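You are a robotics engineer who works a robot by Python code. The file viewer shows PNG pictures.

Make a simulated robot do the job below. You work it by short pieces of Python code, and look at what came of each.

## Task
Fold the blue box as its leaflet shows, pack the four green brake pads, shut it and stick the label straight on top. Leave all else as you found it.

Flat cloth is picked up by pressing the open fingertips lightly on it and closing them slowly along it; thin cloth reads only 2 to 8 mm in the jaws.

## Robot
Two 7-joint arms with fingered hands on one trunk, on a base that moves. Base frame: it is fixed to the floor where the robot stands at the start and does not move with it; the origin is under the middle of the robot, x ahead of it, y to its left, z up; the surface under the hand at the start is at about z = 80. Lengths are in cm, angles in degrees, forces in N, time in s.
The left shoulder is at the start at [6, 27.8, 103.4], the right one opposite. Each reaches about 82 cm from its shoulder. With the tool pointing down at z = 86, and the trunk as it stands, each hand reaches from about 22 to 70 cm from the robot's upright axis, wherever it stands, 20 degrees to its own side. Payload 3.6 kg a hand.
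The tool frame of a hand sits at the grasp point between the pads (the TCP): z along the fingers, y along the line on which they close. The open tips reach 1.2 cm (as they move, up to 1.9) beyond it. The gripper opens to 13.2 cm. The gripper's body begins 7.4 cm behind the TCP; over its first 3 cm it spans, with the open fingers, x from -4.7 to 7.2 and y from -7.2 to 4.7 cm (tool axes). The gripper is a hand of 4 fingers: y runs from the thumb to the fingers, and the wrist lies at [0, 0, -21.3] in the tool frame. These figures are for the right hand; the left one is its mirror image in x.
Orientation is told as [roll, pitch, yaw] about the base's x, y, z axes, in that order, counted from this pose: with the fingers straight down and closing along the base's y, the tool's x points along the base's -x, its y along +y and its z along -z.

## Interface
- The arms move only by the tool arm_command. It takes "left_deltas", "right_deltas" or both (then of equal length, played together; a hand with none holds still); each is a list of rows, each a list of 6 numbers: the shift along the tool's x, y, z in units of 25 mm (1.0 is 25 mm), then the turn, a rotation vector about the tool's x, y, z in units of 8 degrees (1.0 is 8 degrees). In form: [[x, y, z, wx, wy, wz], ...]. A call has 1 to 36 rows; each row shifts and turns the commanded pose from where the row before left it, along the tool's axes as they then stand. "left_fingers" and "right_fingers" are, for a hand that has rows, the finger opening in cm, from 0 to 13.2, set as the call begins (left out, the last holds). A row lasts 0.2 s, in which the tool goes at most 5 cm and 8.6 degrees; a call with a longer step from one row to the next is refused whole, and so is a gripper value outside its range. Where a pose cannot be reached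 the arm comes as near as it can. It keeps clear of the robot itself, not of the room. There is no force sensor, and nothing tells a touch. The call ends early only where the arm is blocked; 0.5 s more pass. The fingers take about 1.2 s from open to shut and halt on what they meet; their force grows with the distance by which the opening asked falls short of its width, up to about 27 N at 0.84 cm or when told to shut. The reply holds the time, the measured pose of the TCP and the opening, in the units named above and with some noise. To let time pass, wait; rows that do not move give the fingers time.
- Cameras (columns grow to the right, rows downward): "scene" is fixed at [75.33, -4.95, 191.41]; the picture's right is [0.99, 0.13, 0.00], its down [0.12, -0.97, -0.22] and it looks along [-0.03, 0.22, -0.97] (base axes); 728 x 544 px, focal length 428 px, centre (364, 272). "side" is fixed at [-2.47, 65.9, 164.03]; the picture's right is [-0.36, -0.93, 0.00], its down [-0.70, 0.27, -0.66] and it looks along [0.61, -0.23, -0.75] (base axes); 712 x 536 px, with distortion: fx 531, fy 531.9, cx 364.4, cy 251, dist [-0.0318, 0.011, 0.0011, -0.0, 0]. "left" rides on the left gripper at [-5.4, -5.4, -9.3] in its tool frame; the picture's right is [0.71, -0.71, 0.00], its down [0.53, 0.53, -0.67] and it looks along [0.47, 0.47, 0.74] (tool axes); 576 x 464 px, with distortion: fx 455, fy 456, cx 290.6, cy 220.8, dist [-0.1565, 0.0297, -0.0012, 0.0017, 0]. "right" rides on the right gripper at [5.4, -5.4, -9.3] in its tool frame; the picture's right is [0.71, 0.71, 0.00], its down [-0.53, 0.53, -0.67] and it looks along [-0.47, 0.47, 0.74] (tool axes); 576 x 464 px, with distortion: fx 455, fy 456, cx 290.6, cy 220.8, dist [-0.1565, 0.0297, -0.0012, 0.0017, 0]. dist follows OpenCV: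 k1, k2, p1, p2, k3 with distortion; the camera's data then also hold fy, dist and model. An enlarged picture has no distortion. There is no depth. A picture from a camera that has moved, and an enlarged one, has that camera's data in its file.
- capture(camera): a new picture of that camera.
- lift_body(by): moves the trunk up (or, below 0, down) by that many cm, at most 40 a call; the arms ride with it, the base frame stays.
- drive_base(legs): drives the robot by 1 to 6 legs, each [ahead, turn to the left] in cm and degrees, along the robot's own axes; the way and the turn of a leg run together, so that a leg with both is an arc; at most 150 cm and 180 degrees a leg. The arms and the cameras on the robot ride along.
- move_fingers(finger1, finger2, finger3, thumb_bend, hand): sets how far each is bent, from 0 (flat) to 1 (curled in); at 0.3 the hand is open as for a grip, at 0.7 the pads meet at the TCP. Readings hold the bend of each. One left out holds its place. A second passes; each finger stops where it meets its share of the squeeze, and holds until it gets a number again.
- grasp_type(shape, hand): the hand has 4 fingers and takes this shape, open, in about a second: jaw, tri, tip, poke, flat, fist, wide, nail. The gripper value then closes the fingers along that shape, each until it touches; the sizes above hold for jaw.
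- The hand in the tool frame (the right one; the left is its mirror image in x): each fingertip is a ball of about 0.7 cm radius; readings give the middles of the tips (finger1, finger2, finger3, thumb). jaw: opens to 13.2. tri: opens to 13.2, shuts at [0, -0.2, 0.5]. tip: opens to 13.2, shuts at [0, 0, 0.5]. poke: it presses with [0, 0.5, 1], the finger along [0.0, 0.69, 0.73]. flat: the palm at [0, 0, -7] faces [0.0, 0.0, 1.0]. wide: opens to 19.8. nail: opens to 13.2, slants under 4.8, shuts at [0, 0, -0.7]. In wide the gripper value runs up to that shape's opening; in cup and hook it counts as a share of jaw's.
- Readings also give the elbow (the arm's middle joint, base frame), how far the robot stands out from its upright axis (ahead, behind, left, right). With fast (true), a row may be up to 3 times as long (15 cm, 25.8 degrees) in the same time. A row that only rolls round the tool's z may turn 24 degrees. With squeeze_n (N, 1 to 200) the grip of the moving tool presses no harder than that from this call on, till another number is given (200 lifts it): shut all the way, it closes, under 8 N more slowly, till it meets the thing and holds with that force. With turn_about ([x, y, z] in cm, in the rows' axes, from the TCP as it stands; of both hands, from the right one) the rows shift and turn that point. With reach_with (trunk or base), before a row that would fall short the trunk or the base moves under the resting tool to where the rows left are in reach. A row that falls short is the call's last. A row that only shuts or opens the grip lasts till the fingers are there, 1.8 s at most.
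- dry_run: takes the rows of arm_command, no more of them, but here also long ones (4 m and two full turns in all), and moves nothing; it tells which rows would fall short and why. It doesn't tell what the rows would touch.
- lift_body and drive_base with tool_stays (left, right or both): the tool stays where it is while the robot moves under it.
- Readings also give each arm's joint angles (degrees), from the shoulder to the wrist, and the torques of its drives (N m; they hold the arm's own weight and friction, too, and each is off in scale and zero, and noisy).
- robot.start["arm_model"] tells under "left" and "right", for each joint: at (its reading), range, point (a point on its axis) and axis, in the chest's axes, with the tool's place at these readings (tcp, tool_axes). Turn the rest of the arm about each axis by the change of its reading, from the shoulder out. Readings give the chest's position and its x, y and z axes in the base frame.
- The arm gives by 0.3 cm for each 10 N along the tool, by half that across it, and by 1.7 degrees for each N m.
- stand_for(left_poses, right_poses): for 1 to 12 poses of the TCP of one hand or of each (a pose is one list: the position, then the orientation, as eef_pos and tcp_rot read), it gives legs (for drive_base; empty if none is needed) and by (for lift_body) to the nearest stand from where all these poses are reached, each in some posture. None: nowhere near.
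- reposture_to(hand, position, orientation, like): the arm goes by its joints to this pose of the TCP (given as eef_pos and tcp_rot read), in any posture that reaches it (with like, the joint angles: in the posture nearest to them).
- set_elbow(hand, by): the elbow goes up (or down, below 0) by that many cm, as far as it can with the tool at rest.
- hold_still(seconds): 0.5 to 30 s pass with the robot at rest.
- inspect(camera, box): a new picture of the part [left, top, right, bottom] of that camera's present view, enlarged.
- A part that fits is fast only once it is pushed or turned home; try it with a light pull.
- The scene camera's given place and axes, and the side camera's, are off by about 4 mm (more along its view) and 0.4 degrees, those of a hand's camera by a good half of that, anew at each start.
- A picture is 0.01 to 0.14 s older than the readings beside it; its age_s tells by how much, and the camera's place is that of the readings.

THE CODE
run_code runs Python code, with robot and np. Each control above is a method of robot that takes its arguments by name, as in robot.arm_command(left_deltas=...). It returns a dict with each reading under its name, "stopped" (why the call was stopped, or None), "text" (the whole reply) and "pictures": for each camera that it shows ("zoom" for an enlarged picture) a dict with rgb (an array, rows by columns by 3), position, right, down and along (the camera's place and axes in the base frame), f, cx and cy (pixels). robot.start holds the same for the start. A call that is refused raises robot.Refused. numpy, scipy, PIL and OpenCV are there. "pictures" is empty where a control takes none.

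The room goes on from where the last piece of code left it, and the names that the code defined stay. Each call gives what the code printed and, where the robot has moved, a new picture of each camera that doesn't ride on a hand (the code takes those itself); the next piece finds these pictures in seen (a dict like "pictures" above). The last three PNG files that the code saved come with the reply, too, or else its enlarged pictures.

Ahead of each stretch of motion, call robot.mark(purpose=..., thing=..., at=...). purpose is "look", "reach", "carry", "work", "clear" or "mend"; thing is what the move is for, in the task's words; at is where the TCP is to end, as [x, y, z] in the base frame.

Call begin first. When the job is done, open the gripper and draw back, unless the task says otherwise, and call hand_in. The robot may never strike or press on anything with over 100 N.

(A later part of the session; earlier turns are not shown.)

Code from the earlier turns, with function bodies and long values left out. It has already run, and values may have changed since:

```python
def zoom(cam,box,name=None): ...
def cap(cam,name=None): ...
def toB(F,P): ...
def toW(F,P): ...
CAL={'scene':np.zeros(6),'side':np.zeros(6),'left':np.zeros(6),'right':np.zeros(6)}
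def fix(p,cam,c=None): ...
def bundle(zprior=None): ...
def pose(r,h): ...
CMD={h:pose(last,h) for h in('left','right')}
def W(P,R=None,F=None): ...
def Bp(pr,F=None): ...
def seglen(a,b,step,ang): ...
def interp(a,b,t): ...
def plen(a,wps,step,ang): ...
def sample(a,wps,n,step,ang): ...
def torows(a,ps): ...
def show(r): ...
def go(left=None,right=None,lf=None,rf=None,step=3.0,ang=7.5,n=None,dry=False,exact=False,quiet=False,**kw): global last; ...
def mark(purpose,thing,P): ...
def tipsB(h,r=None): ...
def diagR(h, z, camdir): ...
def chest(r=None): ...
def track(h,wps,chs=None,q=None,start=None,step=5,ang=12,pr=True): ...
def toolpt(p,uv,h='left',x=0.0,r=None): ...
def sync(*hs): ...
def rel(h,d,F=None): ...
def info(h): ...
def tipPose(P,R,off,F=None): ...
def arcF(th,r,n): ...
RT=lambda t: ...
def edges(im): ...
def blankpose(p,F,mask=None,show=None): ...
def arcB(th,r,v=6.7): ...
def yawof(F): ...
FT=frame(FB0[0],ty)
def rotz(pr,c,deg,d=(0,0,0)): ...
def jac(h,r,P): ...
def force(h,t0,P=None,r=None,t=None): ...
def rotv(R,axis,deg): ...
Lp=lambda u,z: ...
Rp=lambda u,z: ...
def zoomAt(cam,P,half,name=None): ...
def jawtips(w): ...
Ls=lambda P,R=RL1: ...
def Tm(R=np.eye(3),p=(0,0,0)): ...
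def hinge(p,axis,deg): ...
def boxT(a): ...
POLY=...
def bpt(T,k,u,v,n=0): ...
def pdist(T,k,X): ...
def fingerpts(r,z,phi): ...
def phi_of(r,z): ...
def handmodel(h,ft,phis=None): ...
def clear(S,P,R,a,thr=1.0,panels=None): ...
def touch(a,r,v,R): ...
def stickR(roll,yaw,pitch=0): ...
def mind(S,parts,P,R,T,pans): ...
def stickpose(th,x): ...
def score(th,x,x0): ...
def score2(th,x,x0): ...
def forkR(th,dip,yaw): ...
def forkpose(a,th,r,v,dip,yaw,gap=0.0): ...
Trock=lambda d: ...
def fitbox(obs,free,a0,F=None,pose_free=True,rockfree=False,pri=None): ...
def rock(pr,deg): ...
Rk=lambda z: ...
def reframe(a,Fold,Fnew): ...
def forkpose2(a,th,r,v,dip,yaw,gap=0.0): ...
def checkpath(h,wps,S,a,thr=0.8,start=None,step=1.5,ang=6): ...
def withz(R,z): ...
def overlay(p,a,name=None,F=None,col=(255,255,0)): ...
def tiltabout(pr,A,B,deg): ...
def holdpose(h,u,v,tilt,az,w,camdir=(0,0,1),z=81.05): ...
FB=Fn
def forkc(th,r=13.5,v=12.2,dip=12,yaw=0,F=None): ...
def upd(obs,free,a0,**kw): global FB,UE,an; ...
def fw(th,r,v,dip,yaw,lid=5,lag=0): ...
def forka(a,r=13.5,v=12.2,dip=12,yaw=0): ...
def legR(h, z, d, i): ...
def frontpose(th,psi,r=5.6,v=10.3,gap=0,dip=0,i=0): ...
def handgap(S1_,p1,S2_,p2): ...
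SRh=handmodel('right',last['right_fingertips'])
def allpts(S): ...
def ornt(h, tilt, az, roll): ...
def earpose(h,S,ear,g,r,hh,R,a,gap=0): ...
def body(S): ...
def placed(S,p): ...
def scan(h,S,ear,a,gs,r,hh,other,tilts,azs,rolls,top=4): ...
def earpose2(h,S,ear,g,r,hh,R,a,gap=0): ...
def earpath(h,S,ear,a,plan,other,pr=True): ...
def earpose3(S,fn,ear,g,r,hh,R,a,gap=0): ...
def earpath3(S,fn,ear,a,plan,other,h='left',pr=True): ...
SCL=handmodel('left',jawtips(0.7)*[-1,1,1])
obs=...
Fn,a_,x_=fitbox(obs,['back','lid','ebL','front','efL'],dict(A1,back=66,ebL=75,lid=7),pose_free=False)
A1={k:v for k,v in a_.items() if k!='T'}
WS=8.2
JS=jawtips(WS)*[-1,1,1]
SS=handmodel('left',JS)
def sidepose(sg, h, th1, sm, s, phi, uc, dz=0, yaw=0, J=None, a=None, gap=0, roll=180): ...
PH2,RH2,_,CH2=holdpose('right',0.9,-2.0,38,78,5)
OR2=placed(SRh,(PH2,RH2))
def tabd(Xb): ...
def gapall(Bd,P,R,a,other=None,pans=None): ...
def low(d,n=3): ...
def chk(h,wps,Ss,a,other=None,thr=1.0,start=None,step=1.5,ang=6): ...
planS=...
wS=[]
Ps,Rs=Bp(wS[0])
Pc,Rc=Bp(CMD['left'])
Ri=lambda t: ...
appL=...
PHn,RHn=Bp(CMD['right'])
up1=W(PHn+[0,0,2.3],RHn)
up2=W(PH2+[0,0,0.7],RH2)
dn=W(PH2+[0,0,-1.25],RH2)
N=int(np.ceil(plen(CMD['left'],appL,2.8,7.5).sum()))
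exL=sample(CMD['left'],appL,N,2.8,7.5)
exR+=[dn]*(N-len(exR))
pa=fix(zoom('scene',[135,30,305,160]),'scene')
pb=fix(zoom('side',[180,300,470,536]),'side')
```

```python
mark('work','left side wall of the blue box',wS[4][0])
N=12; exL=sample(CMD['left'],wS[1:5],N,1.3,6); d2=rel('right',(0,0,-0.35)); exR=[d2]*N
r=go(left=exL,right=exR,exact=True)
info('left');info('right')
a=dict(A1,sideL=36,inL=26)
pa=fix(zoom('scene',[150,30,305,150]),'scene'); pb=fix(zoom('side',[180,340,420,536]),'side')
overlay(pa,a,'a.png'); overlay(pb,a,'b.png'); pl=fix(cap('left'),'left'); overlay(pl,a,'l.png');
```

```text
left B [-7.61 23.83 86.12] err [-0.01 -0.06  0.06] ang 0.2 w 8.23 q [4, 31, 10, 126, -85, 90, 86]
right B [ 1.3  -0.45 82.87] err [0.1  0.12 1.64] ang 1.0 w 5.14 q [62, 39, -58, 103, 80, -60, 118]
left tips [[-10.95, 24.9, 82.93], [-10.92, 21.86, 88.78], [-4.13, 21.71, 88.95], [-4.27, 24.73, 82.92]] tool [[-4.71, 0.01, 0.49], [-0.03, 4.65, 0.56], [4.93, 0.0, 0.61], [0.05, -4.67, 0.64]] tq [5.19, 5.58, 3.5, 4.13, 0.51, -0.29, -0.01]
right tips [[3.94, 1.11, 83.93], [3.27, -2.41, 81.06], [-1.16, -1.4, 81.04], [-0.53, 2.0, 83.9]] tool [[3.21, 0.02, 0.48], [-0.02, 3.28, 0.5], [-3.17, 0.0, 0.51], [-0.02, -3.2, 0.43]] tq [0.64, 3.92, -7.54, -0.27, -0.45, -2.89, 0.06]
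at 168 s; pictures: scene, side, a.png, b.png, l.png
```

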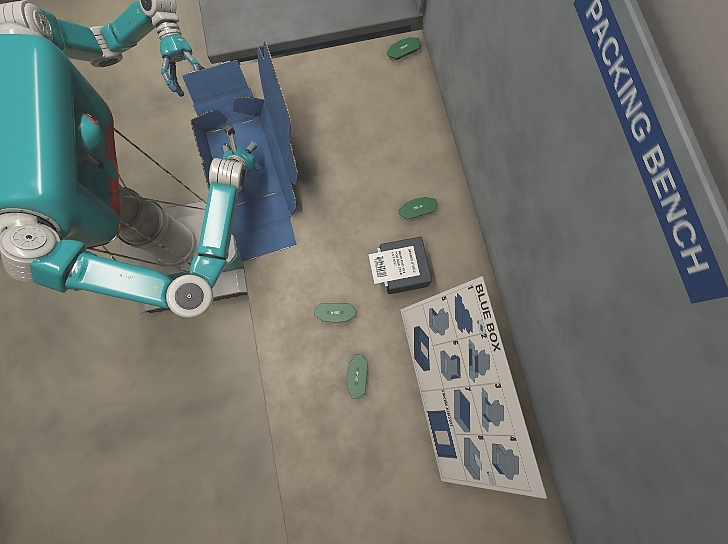

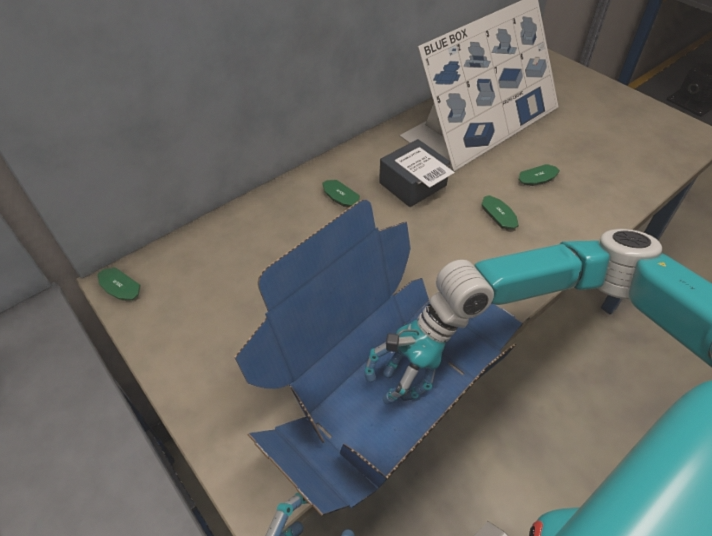

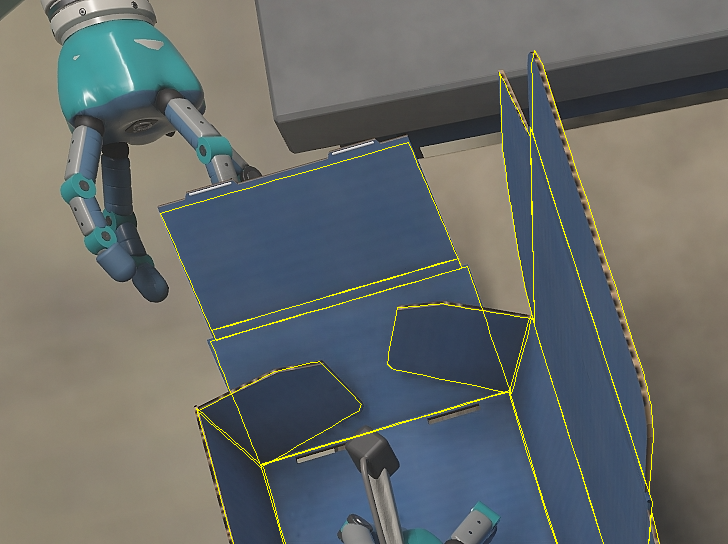

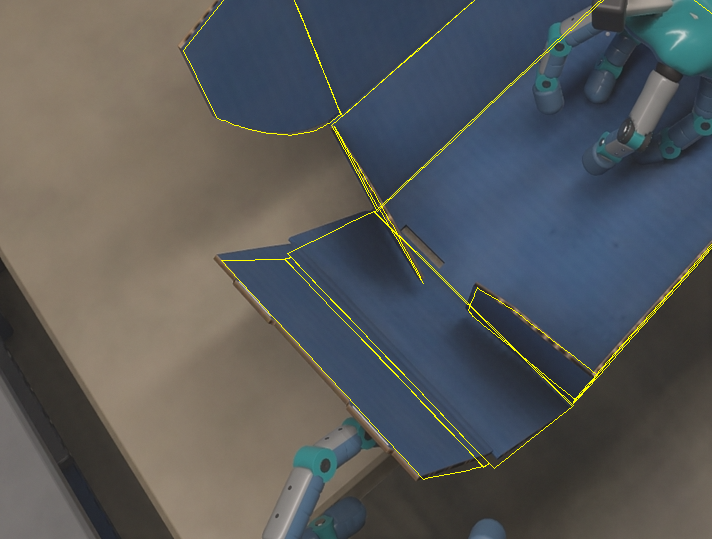

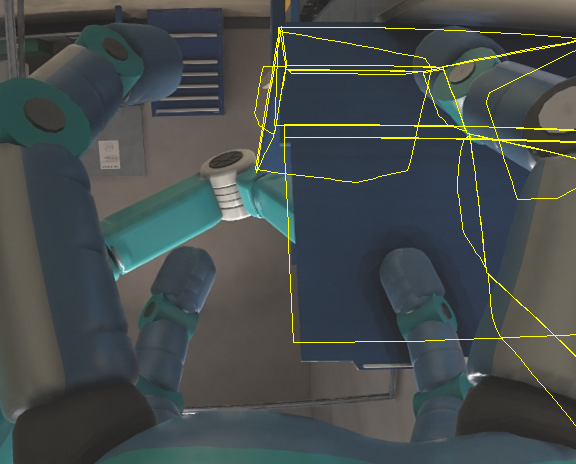

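```python
obs=[(pb,'sideL',8.15,19.95,(290,238)),(pb,'inL',7.48,27.8,(216,256)),(pb,'inL',-7.48,27.8,(420,478)),(pb,'sideL',-8.15,19.95,(498,455)),(pa,'inL',-7.48,27.8,(158,207)),(pa,'inL',7.48,27.8,(407,136))]
Fn,a_,x_=fitbox(obs,['sideL','inL'],dict(A1,sideL=43,inL=10),pose_free=False)
planS=[(58,16,4.6,40,-5.3,-2,0),(72,24,4.6,52,-2.2,-1.5,0),(84,36,4.7,60,-0.3,0,0)]
wS2=[]
for th1,sm,s,phi,uc,yaw,gap in planS:
    P,R,a=sidepose(1,'left',th1,sm,s,phi,uc,0,yaw,JS,None,gap); print(th1,sm,P,np.round(P+JS@R.T,1).tolist(),low(gapall(allpts(SS),P,R,a,OR2),4)); wS2.append(W(P,R))
```

```text
pose [ 0.01  0.   -0.  ] rock 0.0 {'sideL': np.float64(42.9), 'inL': np.float64(12.9)} res [0.21 0.21 0.06 0.17 0.07 0.06]
58 16 [-5.3  21.41 88.98] [[-8.6, 23.3, 86.1], [-8.8, 19.0, 91.3], [-2.0, 18.7, 91.3], [-1.9, 23.1, 86.1]] [(-0.0, 'inL'), (3.83, 'brL'), (4.43, 'sideL'), (5.35, 'table')]
72 24 [-2.2  18.23 90.86] [[-5.5, 20.7, 88.4], [-5.7, 15.4, 92.6], [1.1, 15.2, 92.6], [1.2, 20.5, 88.4]] [(-0.0, 'inL'), (3.83, 'brL'), (4.21, 'ebL'), (4.43, 'sideL')]
84 36 [-0.3  14.65 91.44] [[-3.7, 17.3, 89.3], [-3.7, 11.5, 92.7], [3.1, 11.5, 92.7], [3.1, 17.3, 89.3]] [(-0.0, 'inL'), (3.53, 'brL'), (3.6, 'sideL'), (3.61, 'ebL')]
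at 168 s; pictures: none, as the robot has not moved
```

```python
mark('work','left side wall of the blue box',wS2[-1][0])
r=go(left=wS2,step=1.2,ang=5)
info('left')
a=dict(A1,sideL=84,inL=36)
pa=fix(zoom('scene',[170,50,305,150]),'scene'); pb=fix(zoom('side',[220,340,440,520]),'side')
overlay(pa,a,'a.png'); overlay(pb,a,'b.png'); pl=fix(cap('left'),'left'); overlay(pl,a,'l.png');
```

```text
left B [-0.49 14.6  91.74] err [-0.19 -0.05  0.3 ] ang 0.4 w 8.19 q [50, 41, -23, 118, -98, 98, 120]
right B [ 1.3  -0.43 82.9 ] err [0.1  0.14 1.67] ang 1.1 w 5.13 q [62, 39, -58, 103, 80, -60, 118]
left tips [[-3.81, 17.25, 89.65], [-3.81, 11.49, 92.86], [2.89, 11.39, 93.0], [2.87, 17.11, 89.58]] tool [[-4.71, 0.01, 0.49], [-0.03, 4.65, 0.56], [4.8, 0.0, 0.51], [0.05, -4.67, 0.64]] tq [10.16, 4.79, 6.4, 1.75, 0.07, -0.41, 0.07]
at 171 s; pictures: scene, side, a.png, b.png, l.png
```

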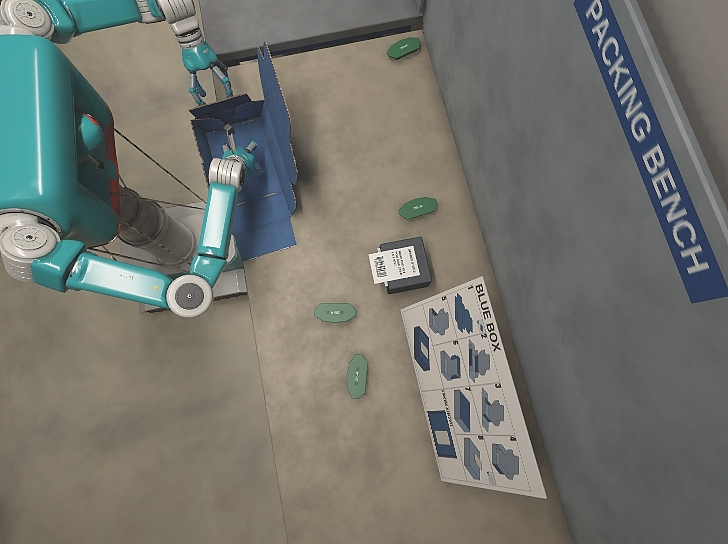

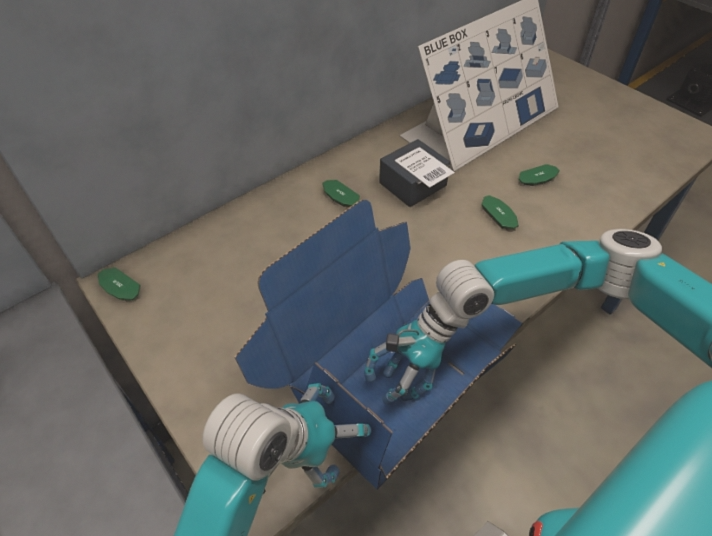

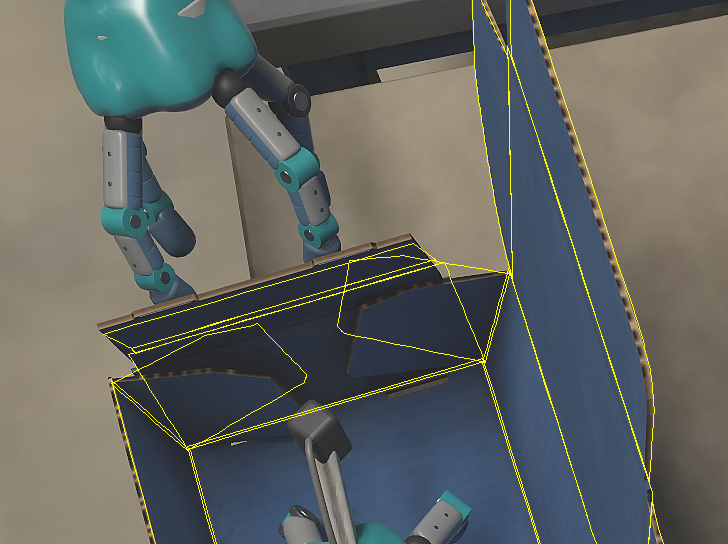

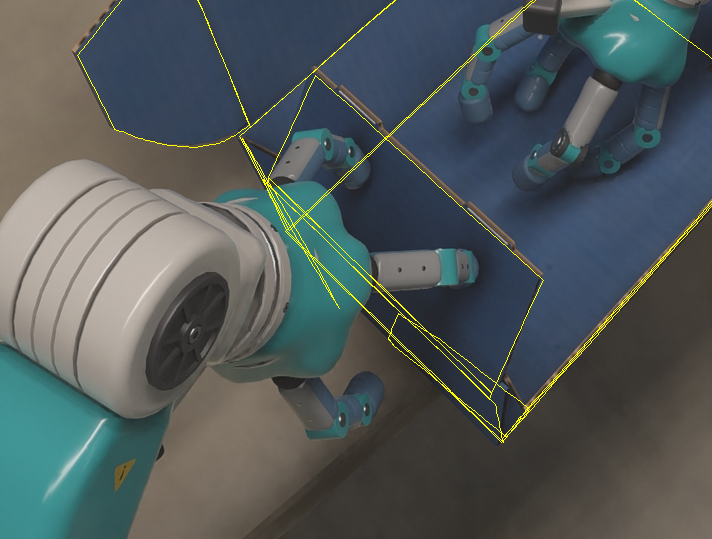

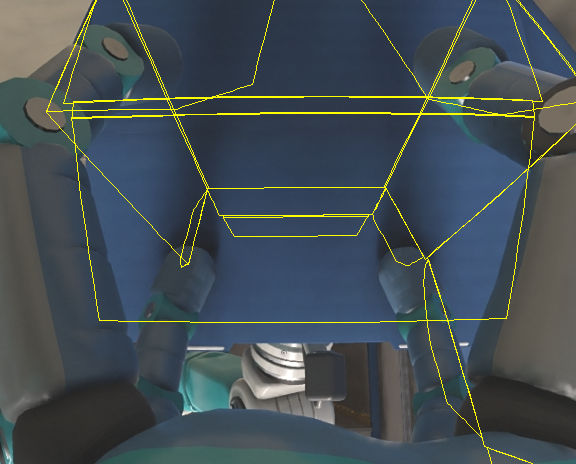

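```python
obs=[(pb,'inL',7.48,27.8,(315,68)),(pb,'inL',-7.48,27.8,(543,277)),(pb,'sideL',-8.15,19.95,(507,376)),(pa,'inL',-7.48,27.8,(98,326)),(pa,'inL',7.48,27.8,(411,236)),(pa,'sideL',-8.15,19.95,(134,371)),
 (pa,'ebL',15.35,12.17,(507,272)),(pa,'ebL',13.8,19.8,(358,309)),(pa,'efL',-15.35,12.17,(110,378)),(pa,'efL',-13.8,19.8,(270,375))]
Fn,a_,x_=fitbox(obs,['sideL','inL','back','ebL','front','efL'],dict(A1,sideL=92,inL=22,ebL=100,efL=100),pose_free=False)
A3={k:v for k,v in a_.items() if k!='T'}
planS=[(95,36,4.8,64,0.3,0,0),(96,52,4.9,67,0.3,0,0),(96,68,5.0,70,0.3,0,0),(95,84,5.0,72,0.3,0,0),(93,100,5.1,77,0.3,0,0),(91,116,5.5,85,0.3,0,0)]
wS3=[]
for th1,sm,s,phi,uc,yaw,gap in planS:
    P,R,a=sidepose(1,'left',th1,sm,s,phi,uc,0,yaw,JS,A3,gap); print(th1,sm,P,np.round(P+JS@R.T,1)[2:].tolist(),low(gapall(allpts(SS),P,R,a,OR2),4), 'flap-holder',round((pdist(boxT(a),'inL',OR2[:,:3])-OR2[:,3]).min(),1)); wS3.append(W(P,R))
print(robot.dry_run(left_deltas=torows(CMD['left'],wS3))['text'])
```

```text
pose [ 0.  0. -0.] rock 0.0 {'sideL': np.float64(93.0), 'inL': np.float64(16.8), 'back': np.float64(66.5), 'ebL': np.float64(95.6), 'front': np.float64(80.2), 'efL': np.float64(104.4)} res [0.03 0.13 0.47 0.02 0.08 0.16 0.08 0.04 0.26 0.  ]
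95 36 [ 0.3  12.28 91.33] [[3.7, 9.0, 92.4], [3.7, 15.1, 89.4]] [(-0.0, 'inL'), (2.91, 'brL'), (2.92, 'ebL'), (2.92, 'sideL')] flap-holder 5.4
96 52 [ 0.3  10.92 90.58] [[3.7, 7.6, 91.4], [3.7, 13.8, 88.8]] [(-0.0, 'inL'), (1.56, 'ebL'), (1.65, 'brL'), (1.65, 'sideL')] flap-holder 4.8
96 68 [ 0.3  10.02 89.59] [[3.7, 6.7, 90.3], [3.7, 13.0, 88.0]] [(-0.0, 'inL'), (0.59, 'brL'), (0.59, 'sideL'), (0.7, 'ebL')] flap-holder 3.0
95 84 [ 0.3   9.71 88.41] [[3.7, 6.3, 89.0], [3.7, 12.8, 86.9]] [(-0.0, 'inL'), (0.09, 'sideL'), (0.31, 'brL'), (0.41, 'ebL')] flap-holder 2.2
93 100 [ 0.3   9.79 87.42] [[3.7, 6.4, 87.7], [3.7, 13.0, 86.2]] [(-0.0, 'inL'), (0.02, 'sideL'), (0.47, 'brL'), (0.58, 'ebL')] flap-holder 2.2
91 116 [ 0.3   9.9  86.43] [[3.7, 6.5, 86.2], [3.7, 13.2, 85.6]] [(-0.0, 'inL'), (0.05, 'sideL'), (0.41, 'brL'), (0.81, 'ebL')] flap-holder 2.6
every row is in reach
left fingertips at the last pose, as now bent (base frame): [[25.1, 57.6, 85.9], [27.9, 51.6, 86.3], [34.0, 54.5, 86.4], [31.1, 60.5, 85.8]]
at 171 s; pictures: scene, side
```

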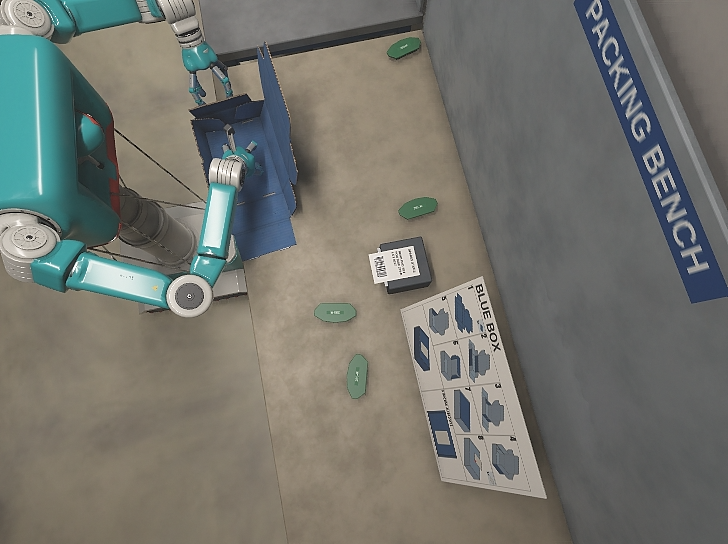

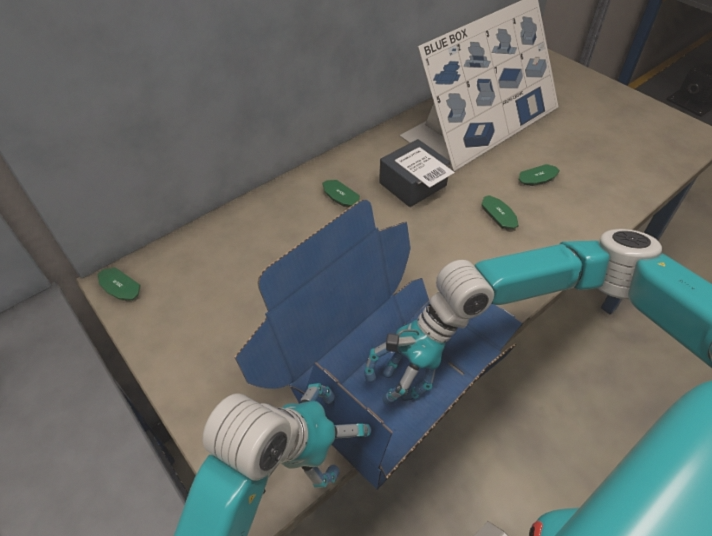

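```python
mark('work','left inner wall of the blue box',wS3[2][0])
r=go(left=wS3[:3],step=0.9,ang=5)
info('left')
a=dict(A3,sideL=96,inL=68)
pa=fix(zoom('scene',[170,60,305,160]),'scene'); pb=fix(zoom('side',[240,340,440,500]),'side')
overlay(pa,a,'a.png'); overlay(pb,a,'b.png'); pl=fix(cap('left'),'left'); overlay(pl,a,'l.png');
```

```text
left B [ 0.4   9.72 89.8 ] err [ 0.1  -0.3   0.21] ang 0.3 w 8.27 q [61, 37, -38, 111, -102, 98, 126]
right B [ 1.32 -0.52 82.89] err [0.11 0.04 1.66] ang 1.1 w 5.07 q [62, 39, -58, 103, 80, -60, 118]
left tips [[-2.93, 12.68, 88.19], [-3.09, 6.45, 90.53], [3.87, 6.24, 90.39], [3.75, 12.57, 88.1]] tool [[-4.71, 0.01, 0.49], [-0.1, 4.82, 0.42], [4.91, -0.02, 0.64], [0.05, -4.67, 0.64]] tq [10.44, 4.25, 5.4, 1.28, -0.03, -0.09, 0.12]
at 173 s; pictures: scene, side, a.png, b.png, l.png
```

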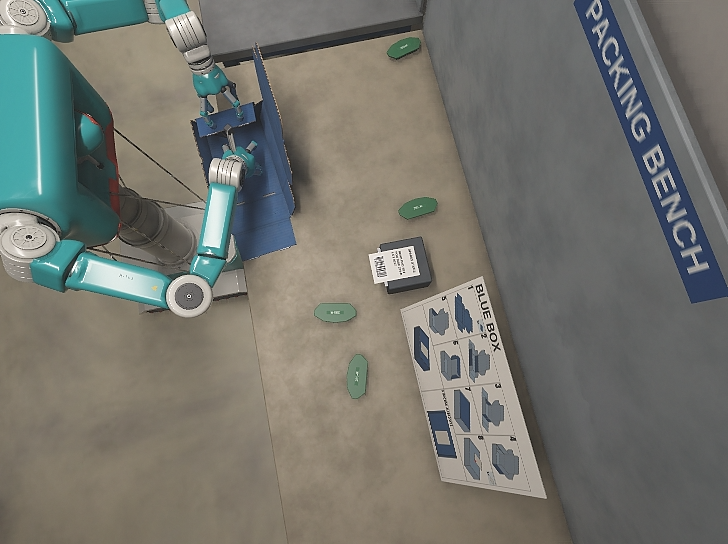

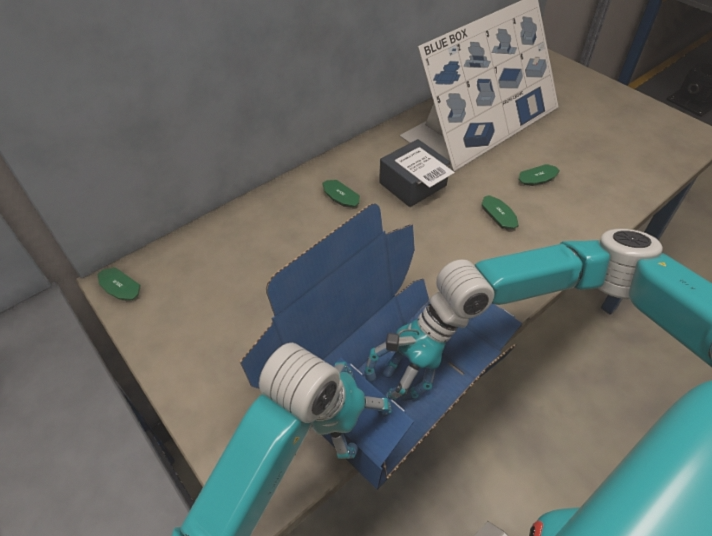

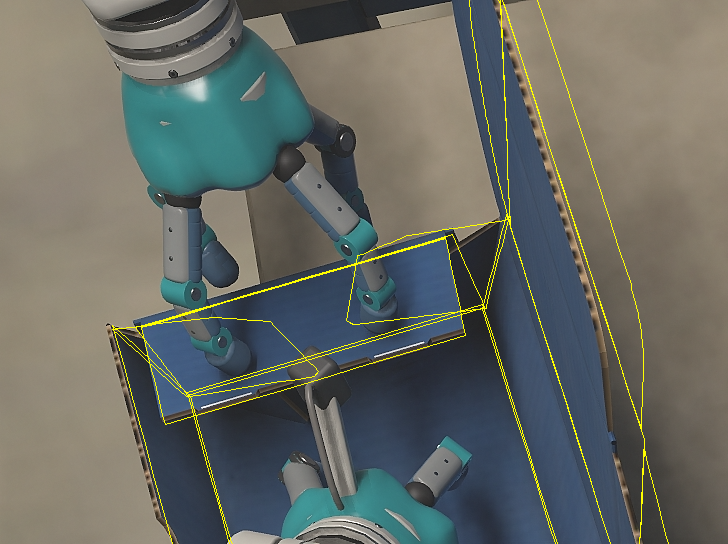

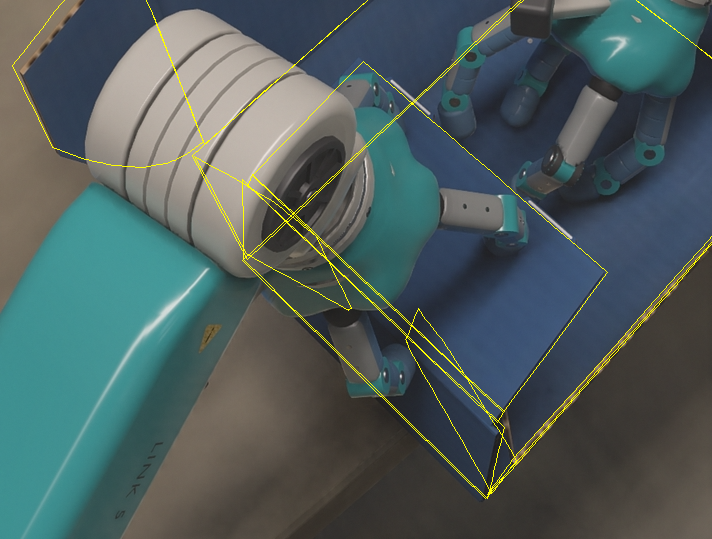

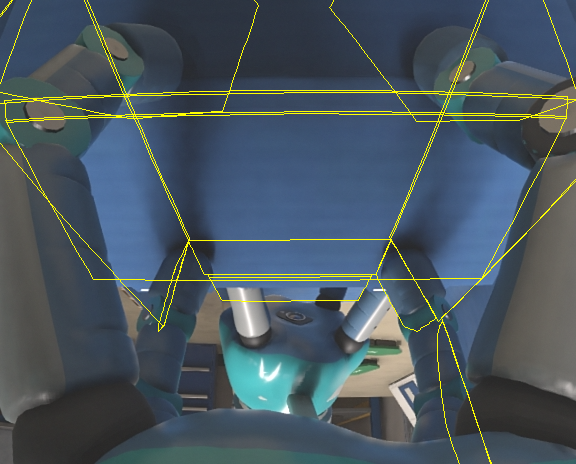

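```python
sh=lambda w,d:(w[0]+FB[1]@np.array(d,float),w[1])
w3=[sh(wS3[3],(0,0.5,-0.15)),sh(wS3[4],(0,0.4,-0.2))]
mark('work','left inner wall of the blue box',w3[-1][0])
r=go(left=w3,step=0.5,ang=3)
info('left')
a=dict(A3,sideL=93,inL=100,back=78)
pa=fix(zoom('scene',[170,60,305,160]),'scene'); pb=fix(zoom('side',[240,340,440,500]),'side')
overlay(pa,a,'a.png'); overlay(pb,a,'b.png'); pl=fix(cap('left'),'left'); overlay(pl,a,'l.png');
```

```text
left B [ 0.33  9.82 88.21] err [ 0.03 -0.37  0.99] ang 1.1 w 8.25 q [65, 37, -45, 108, -102, 98, 127]
right B [ 1.32 -0.49 82.84] err [0.12 0.08 1.61] ang 1.1 w 5.16 q [62, 39, -58, 103, 80, -60, 118]
left tips [[-2.98, 12.94, 86.93], [-3.32, 6.15, 88.6], [3.81, 6.43, 88.64], [3.69, 12.81, 86.8]] tool [[-4.71, 0.01, 0.49], [0.03, 5.17, 0.51], [4.86, -0.09, 0.4], [0.05, -4.67, 0.64]] tq [7.2, 4.35, 0.32, 0.48, -0.08, 0.67, 0.06]
at 174 s; pictures: scene, side, a.png, b.png, l.png
```

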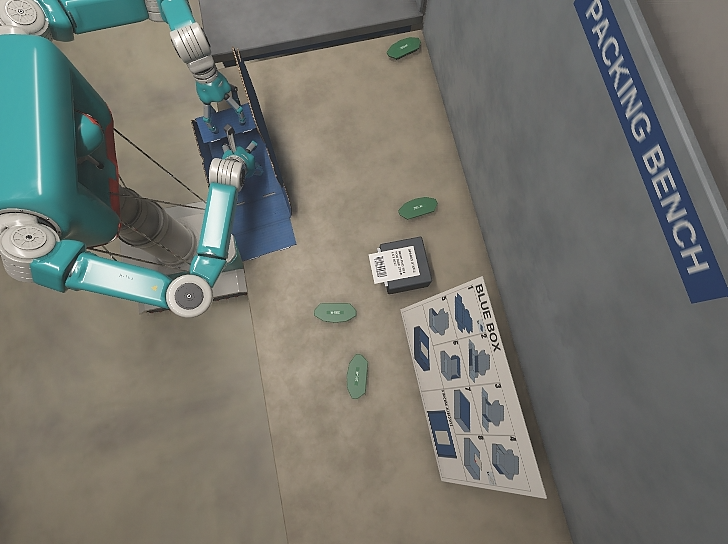

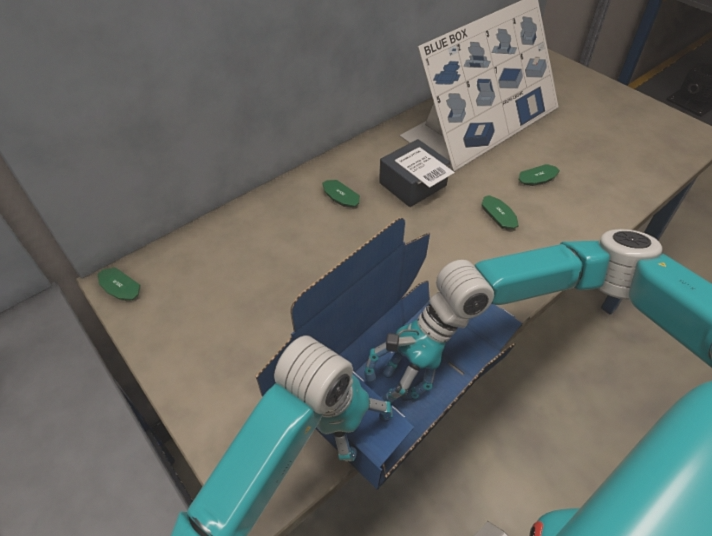

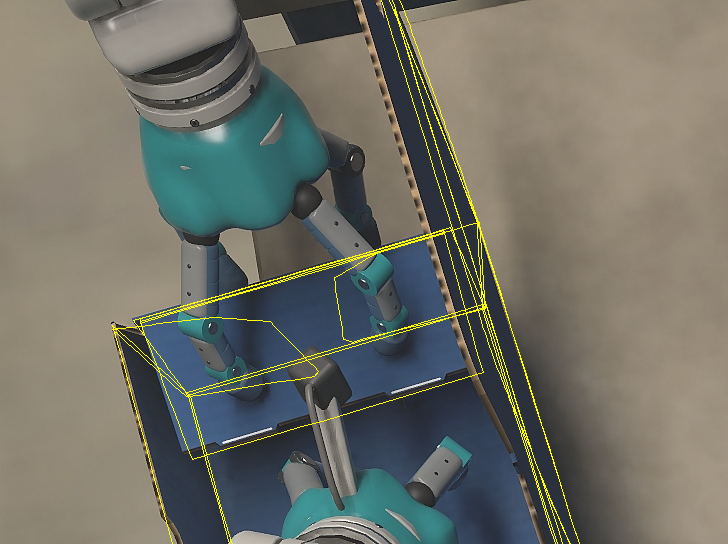

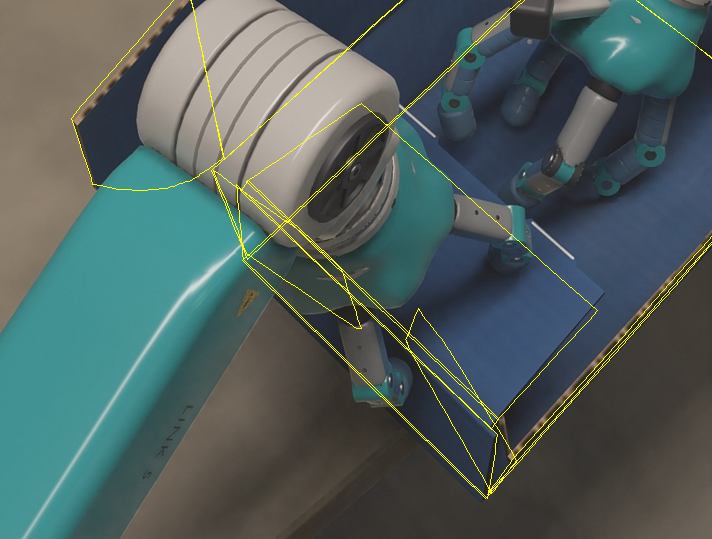

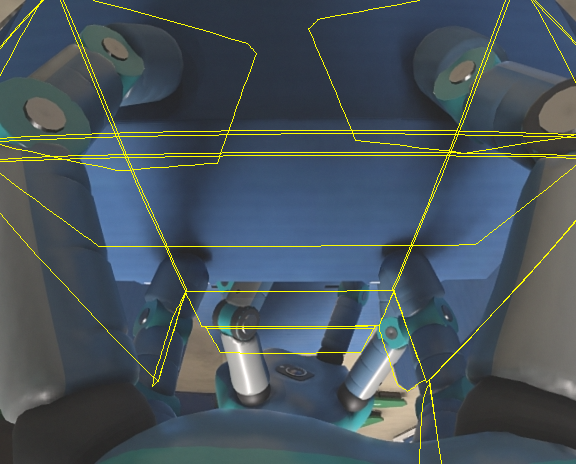

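```python
w3=[sh(wS3[5],(0,0.45,-0.4))]
mark('work','left inner wall of the blue box',w3[-1][0])
r=go(left=w3,step=0.3,ang=2)
info('left')
a=dict(A3,sideL=91,inL=110,back=84,front=83)
pa=fix(zoom('scene',[170,60,305,160]),'scene'); pb=fix(zoom('side',[300,380,440,500]),'side')
overlay(pa,a,'a.png'); overlay(pb,a,'b.png'); pl=fix(cap('left'),'left'); overlay(pl,a,'l.png');
```

```text
left B [ 0.25  9.8  88.44] err [-0.05 -0.55  2.41] ang 3.2 w 8.18 q [71, 36, -51, 106, -101, 100, 129]
right B [ 1.3  -0.5  82.85] err [0.09 0.07 1.62] ang 1.4 w 5.14 q [62, 39, -58, 103, 80, -59, 118]
left tips [[-3.07, 13.03, 87.44], [-3.31, 6.11, 88.49], [3.63, 6.33, 88.47], [3.61, 12.94, 87.39]] tool [[-4.71, 0.01, 0.49], [0.09, 5.11, 0.42], [4.82, 0.03, 0.51], [0.05, -4.67, 0.64]] tq [-0.89, 3.52, -12.08, -2.65, -0.27, 1.65, -0.12]
at 176 s; pictures: scene, side, a.png, b.png, l.png
```

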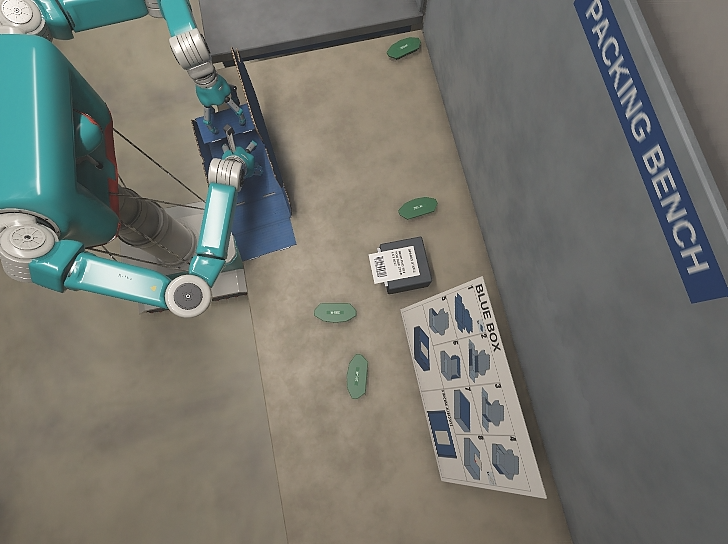

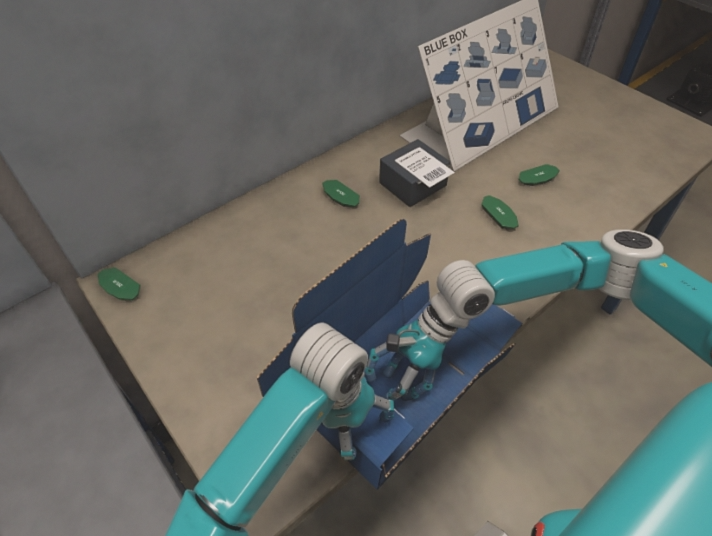

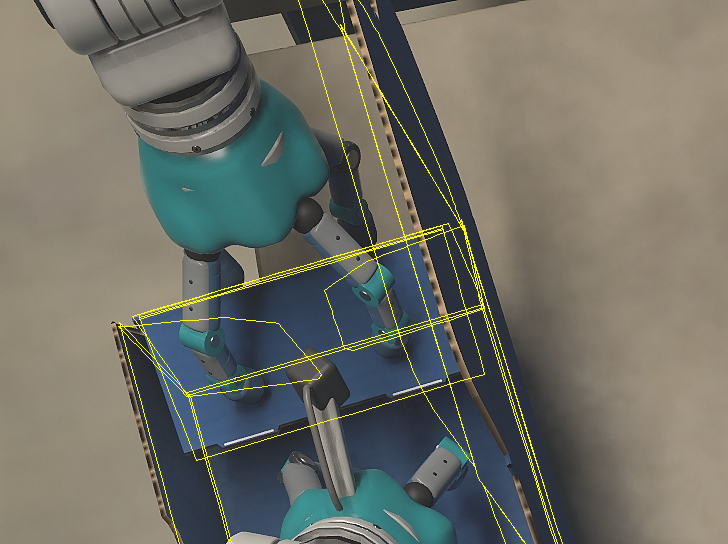

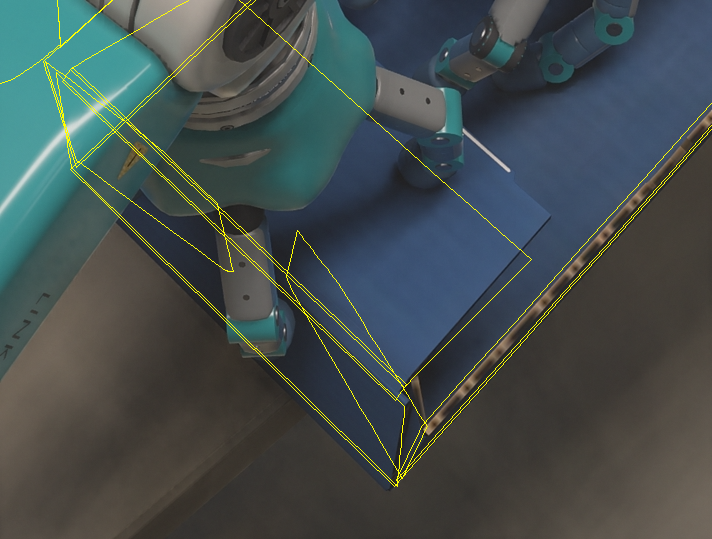

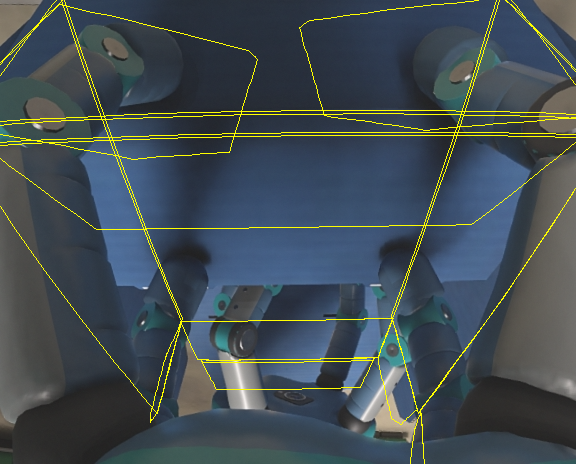

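```python
P1_,R1_,a=sidepose(1,'left',92,90,5.1,75,0.3,0,0,JS,A3); P2_,R2_,a=sidepose(1,'left',84,66,5.0,70,0.3,0,0,JS,A3)
print(P1_,P2_)
w4=[W(P1_+[0,0.3,0],R1_),W(P2_+[0,0.25,-0.1],R2_)]
mark('mend','left inner wall of the blue box',w4[-1][0])
r=go(left=w4,step=0.7,ang=4)
info('left')
a=dict(A3,sideL=84,inL=66,back=75,front=80,efL=88,ebL=85)
pa=fix(zoom('scene',[170,70,290,160]),'scene'); pb=fix(zoom('side',[300,400,440,505]),'side')
overlay(pa,a,'a.png'); overlay(pb,a,'b.png'); pr_=fix(cap('right','r.png'),'right') if 'right' in CAL else cap('right','r.png')
```

```text
[ 0.3   9.99 88.34] [ 0.3  12.38 90.7 ]
left B [ 0.27 12.37 90.93] err [-0.03 -0.25  0.33] ang 0.4 w 8.13 q [64, 45, -41, 114, -96, 93, 126]
right B [ 1.34 -0.53 82.87] err [0.13 0.04 1.64] ang 0.8 w 5.06 q [62, 39, -58, 103, 80, -60, 118]
left tips [[-3.07, 15.33, 89.32], [-3.1, 9.16, 91.57], [3.57, 9.12, 91.57], [3.61, 15.24, 89.24]] tool [[-4.71, 0.01, 0.49], [-0.09, 4.68, 0.47], [4.65, -0.01, 0.52], [0.05, -4.67, 0.64]] tq [10.97, 5.29, 7.58, 1.6, 0.18, 0.0, 0.09]
at 178 s; pictures: scene, side, a.png, b.png, r.png
```

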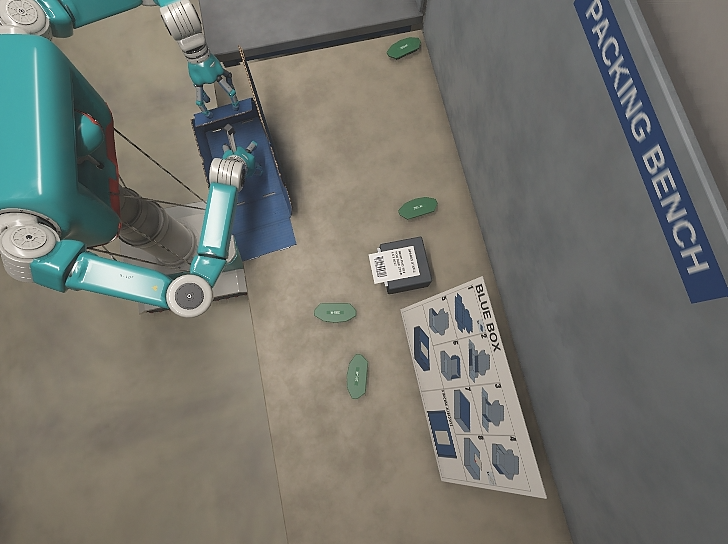

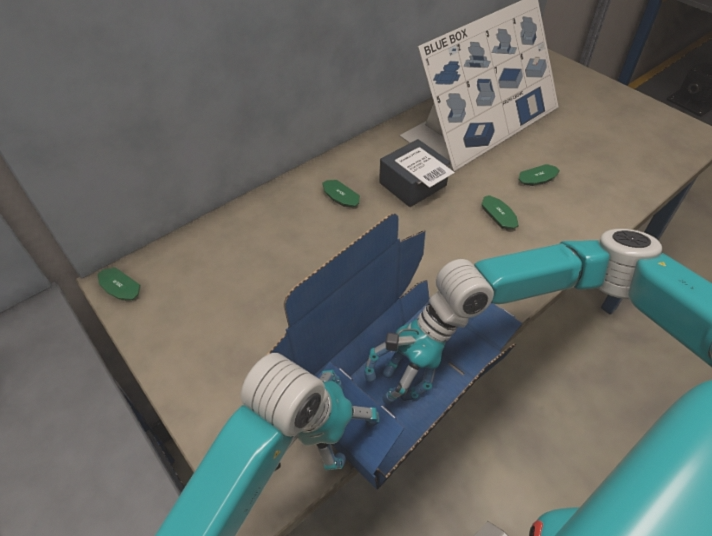

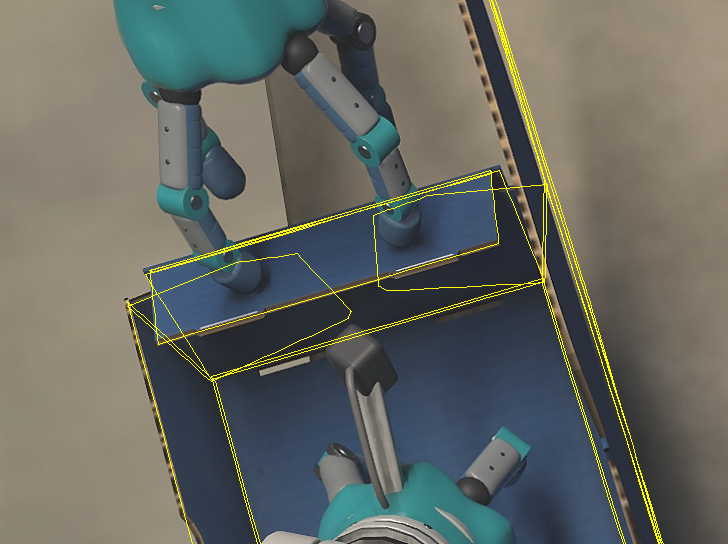

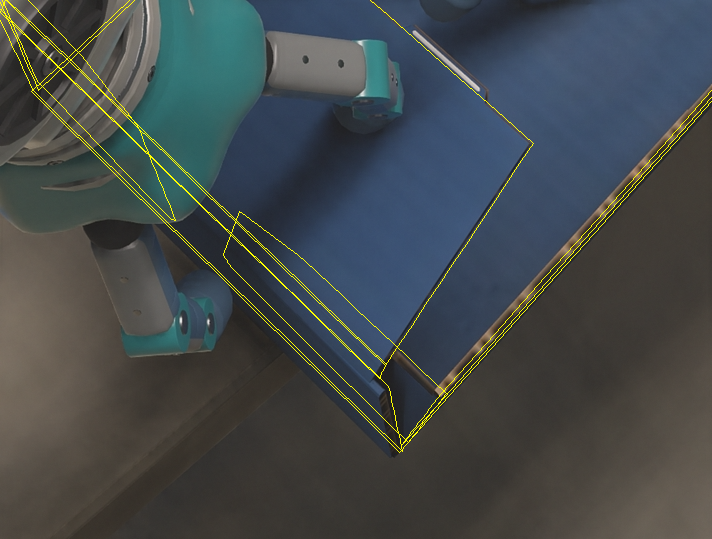

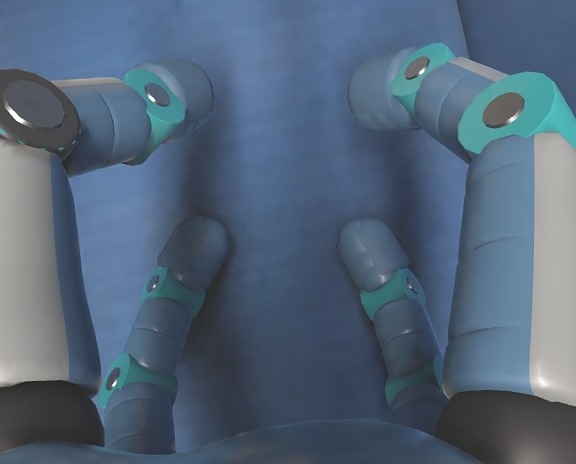

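```python
A4=dict(A3,back=80,front=81,efL=88,ebL=85)
w5=[]
for th1,sm,s,phi in((84,80,5.0,72),(84,95,5.0,75),(85,110,5.2,80),(86,122,5.5,84)):
    P,R,a=sidepose(1,'left',th1,sm,s,phi,0.3,0,0,JS,A4); print(th1,sm,P,np.round(P+JS@R.T,1)[2:].tolist(),low(gapall(allpts(SS),P,R,a,OR2),3)); w5.append(W(P+[0,0.3,-0.3],R))
mark('work','left inner wall of the blue box',w5[2][0])
r=go(left=w5[:3],step=0.55,ang=3)
info('left')
a=dict(A4,sideL=85,inL=110)
pa=fix(zoom('scene',[170,70,290,160]),'scene'); pb=fix(zoom('side',[300,400,440,505]),'side')
overlay(pa,a,'a.png'); overlay(pb,a,'b.png');
```

```text
84 80 [ 0.3  11.67 89.74] [[3.7, 8.3, 90.3], [3.7, 14.7, 88.2]] [(-0.0, 'inL'), (0.79, 'brL'), (0.79, 'sideL')]
84 95 [ 0.3  11.22 88.61] [[3.7, 7.8, 89.0], [3.7, 14.4, 87.3]] [(-0.0, 'inL'), (0.33, 'sideL'), (0.35, 'brL')]
85 110 [ 0.3  10.79 87.4 ] [[3.7, 7.4, 87.5], [3.7, 14.0, 86.3]] [(-0.0, 'inL'), (0.22, 'sideL'), (0.37, 'brL')]
86 122 [ 0.3  10.6  86.28] [[3.7, 7.2, 86.1], [3.7, 13.9, 85.4]] [(0.0, 'inL'), (0.26, 'sideL'), (0.51, 'brL')]
left B [ 0.23 10.82 87.43] err [-0.07 -0.27  0.33] ang 0.4 w 8.23 q [68, 39, -50, 108, -101, 98, 128]
right B [ 1.21 -0.49 82.82] err [0.01 0.07 1.59] ang 0.6 w 5.05 q [62, 39, -58, 103, 81, -60, 118]
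left tips [[-3.09, 14.01, 86.35], [-3.21, 7.34, 87.42], [3.7, 7.44, 87.58], [3.59, 13.92, 86.26]] tool [[-4.71, 0.01, 0.49], [0.0, 4.86, 0.59], [4.82, -0.09, 0.46], [0.05, -4.67, 0.64]] tq [10.75, 4.54, 5.52, 1.2, -0.04, 0.27, 0.09]
at 180 s; pictures: scene, side, a.png, b.png
```

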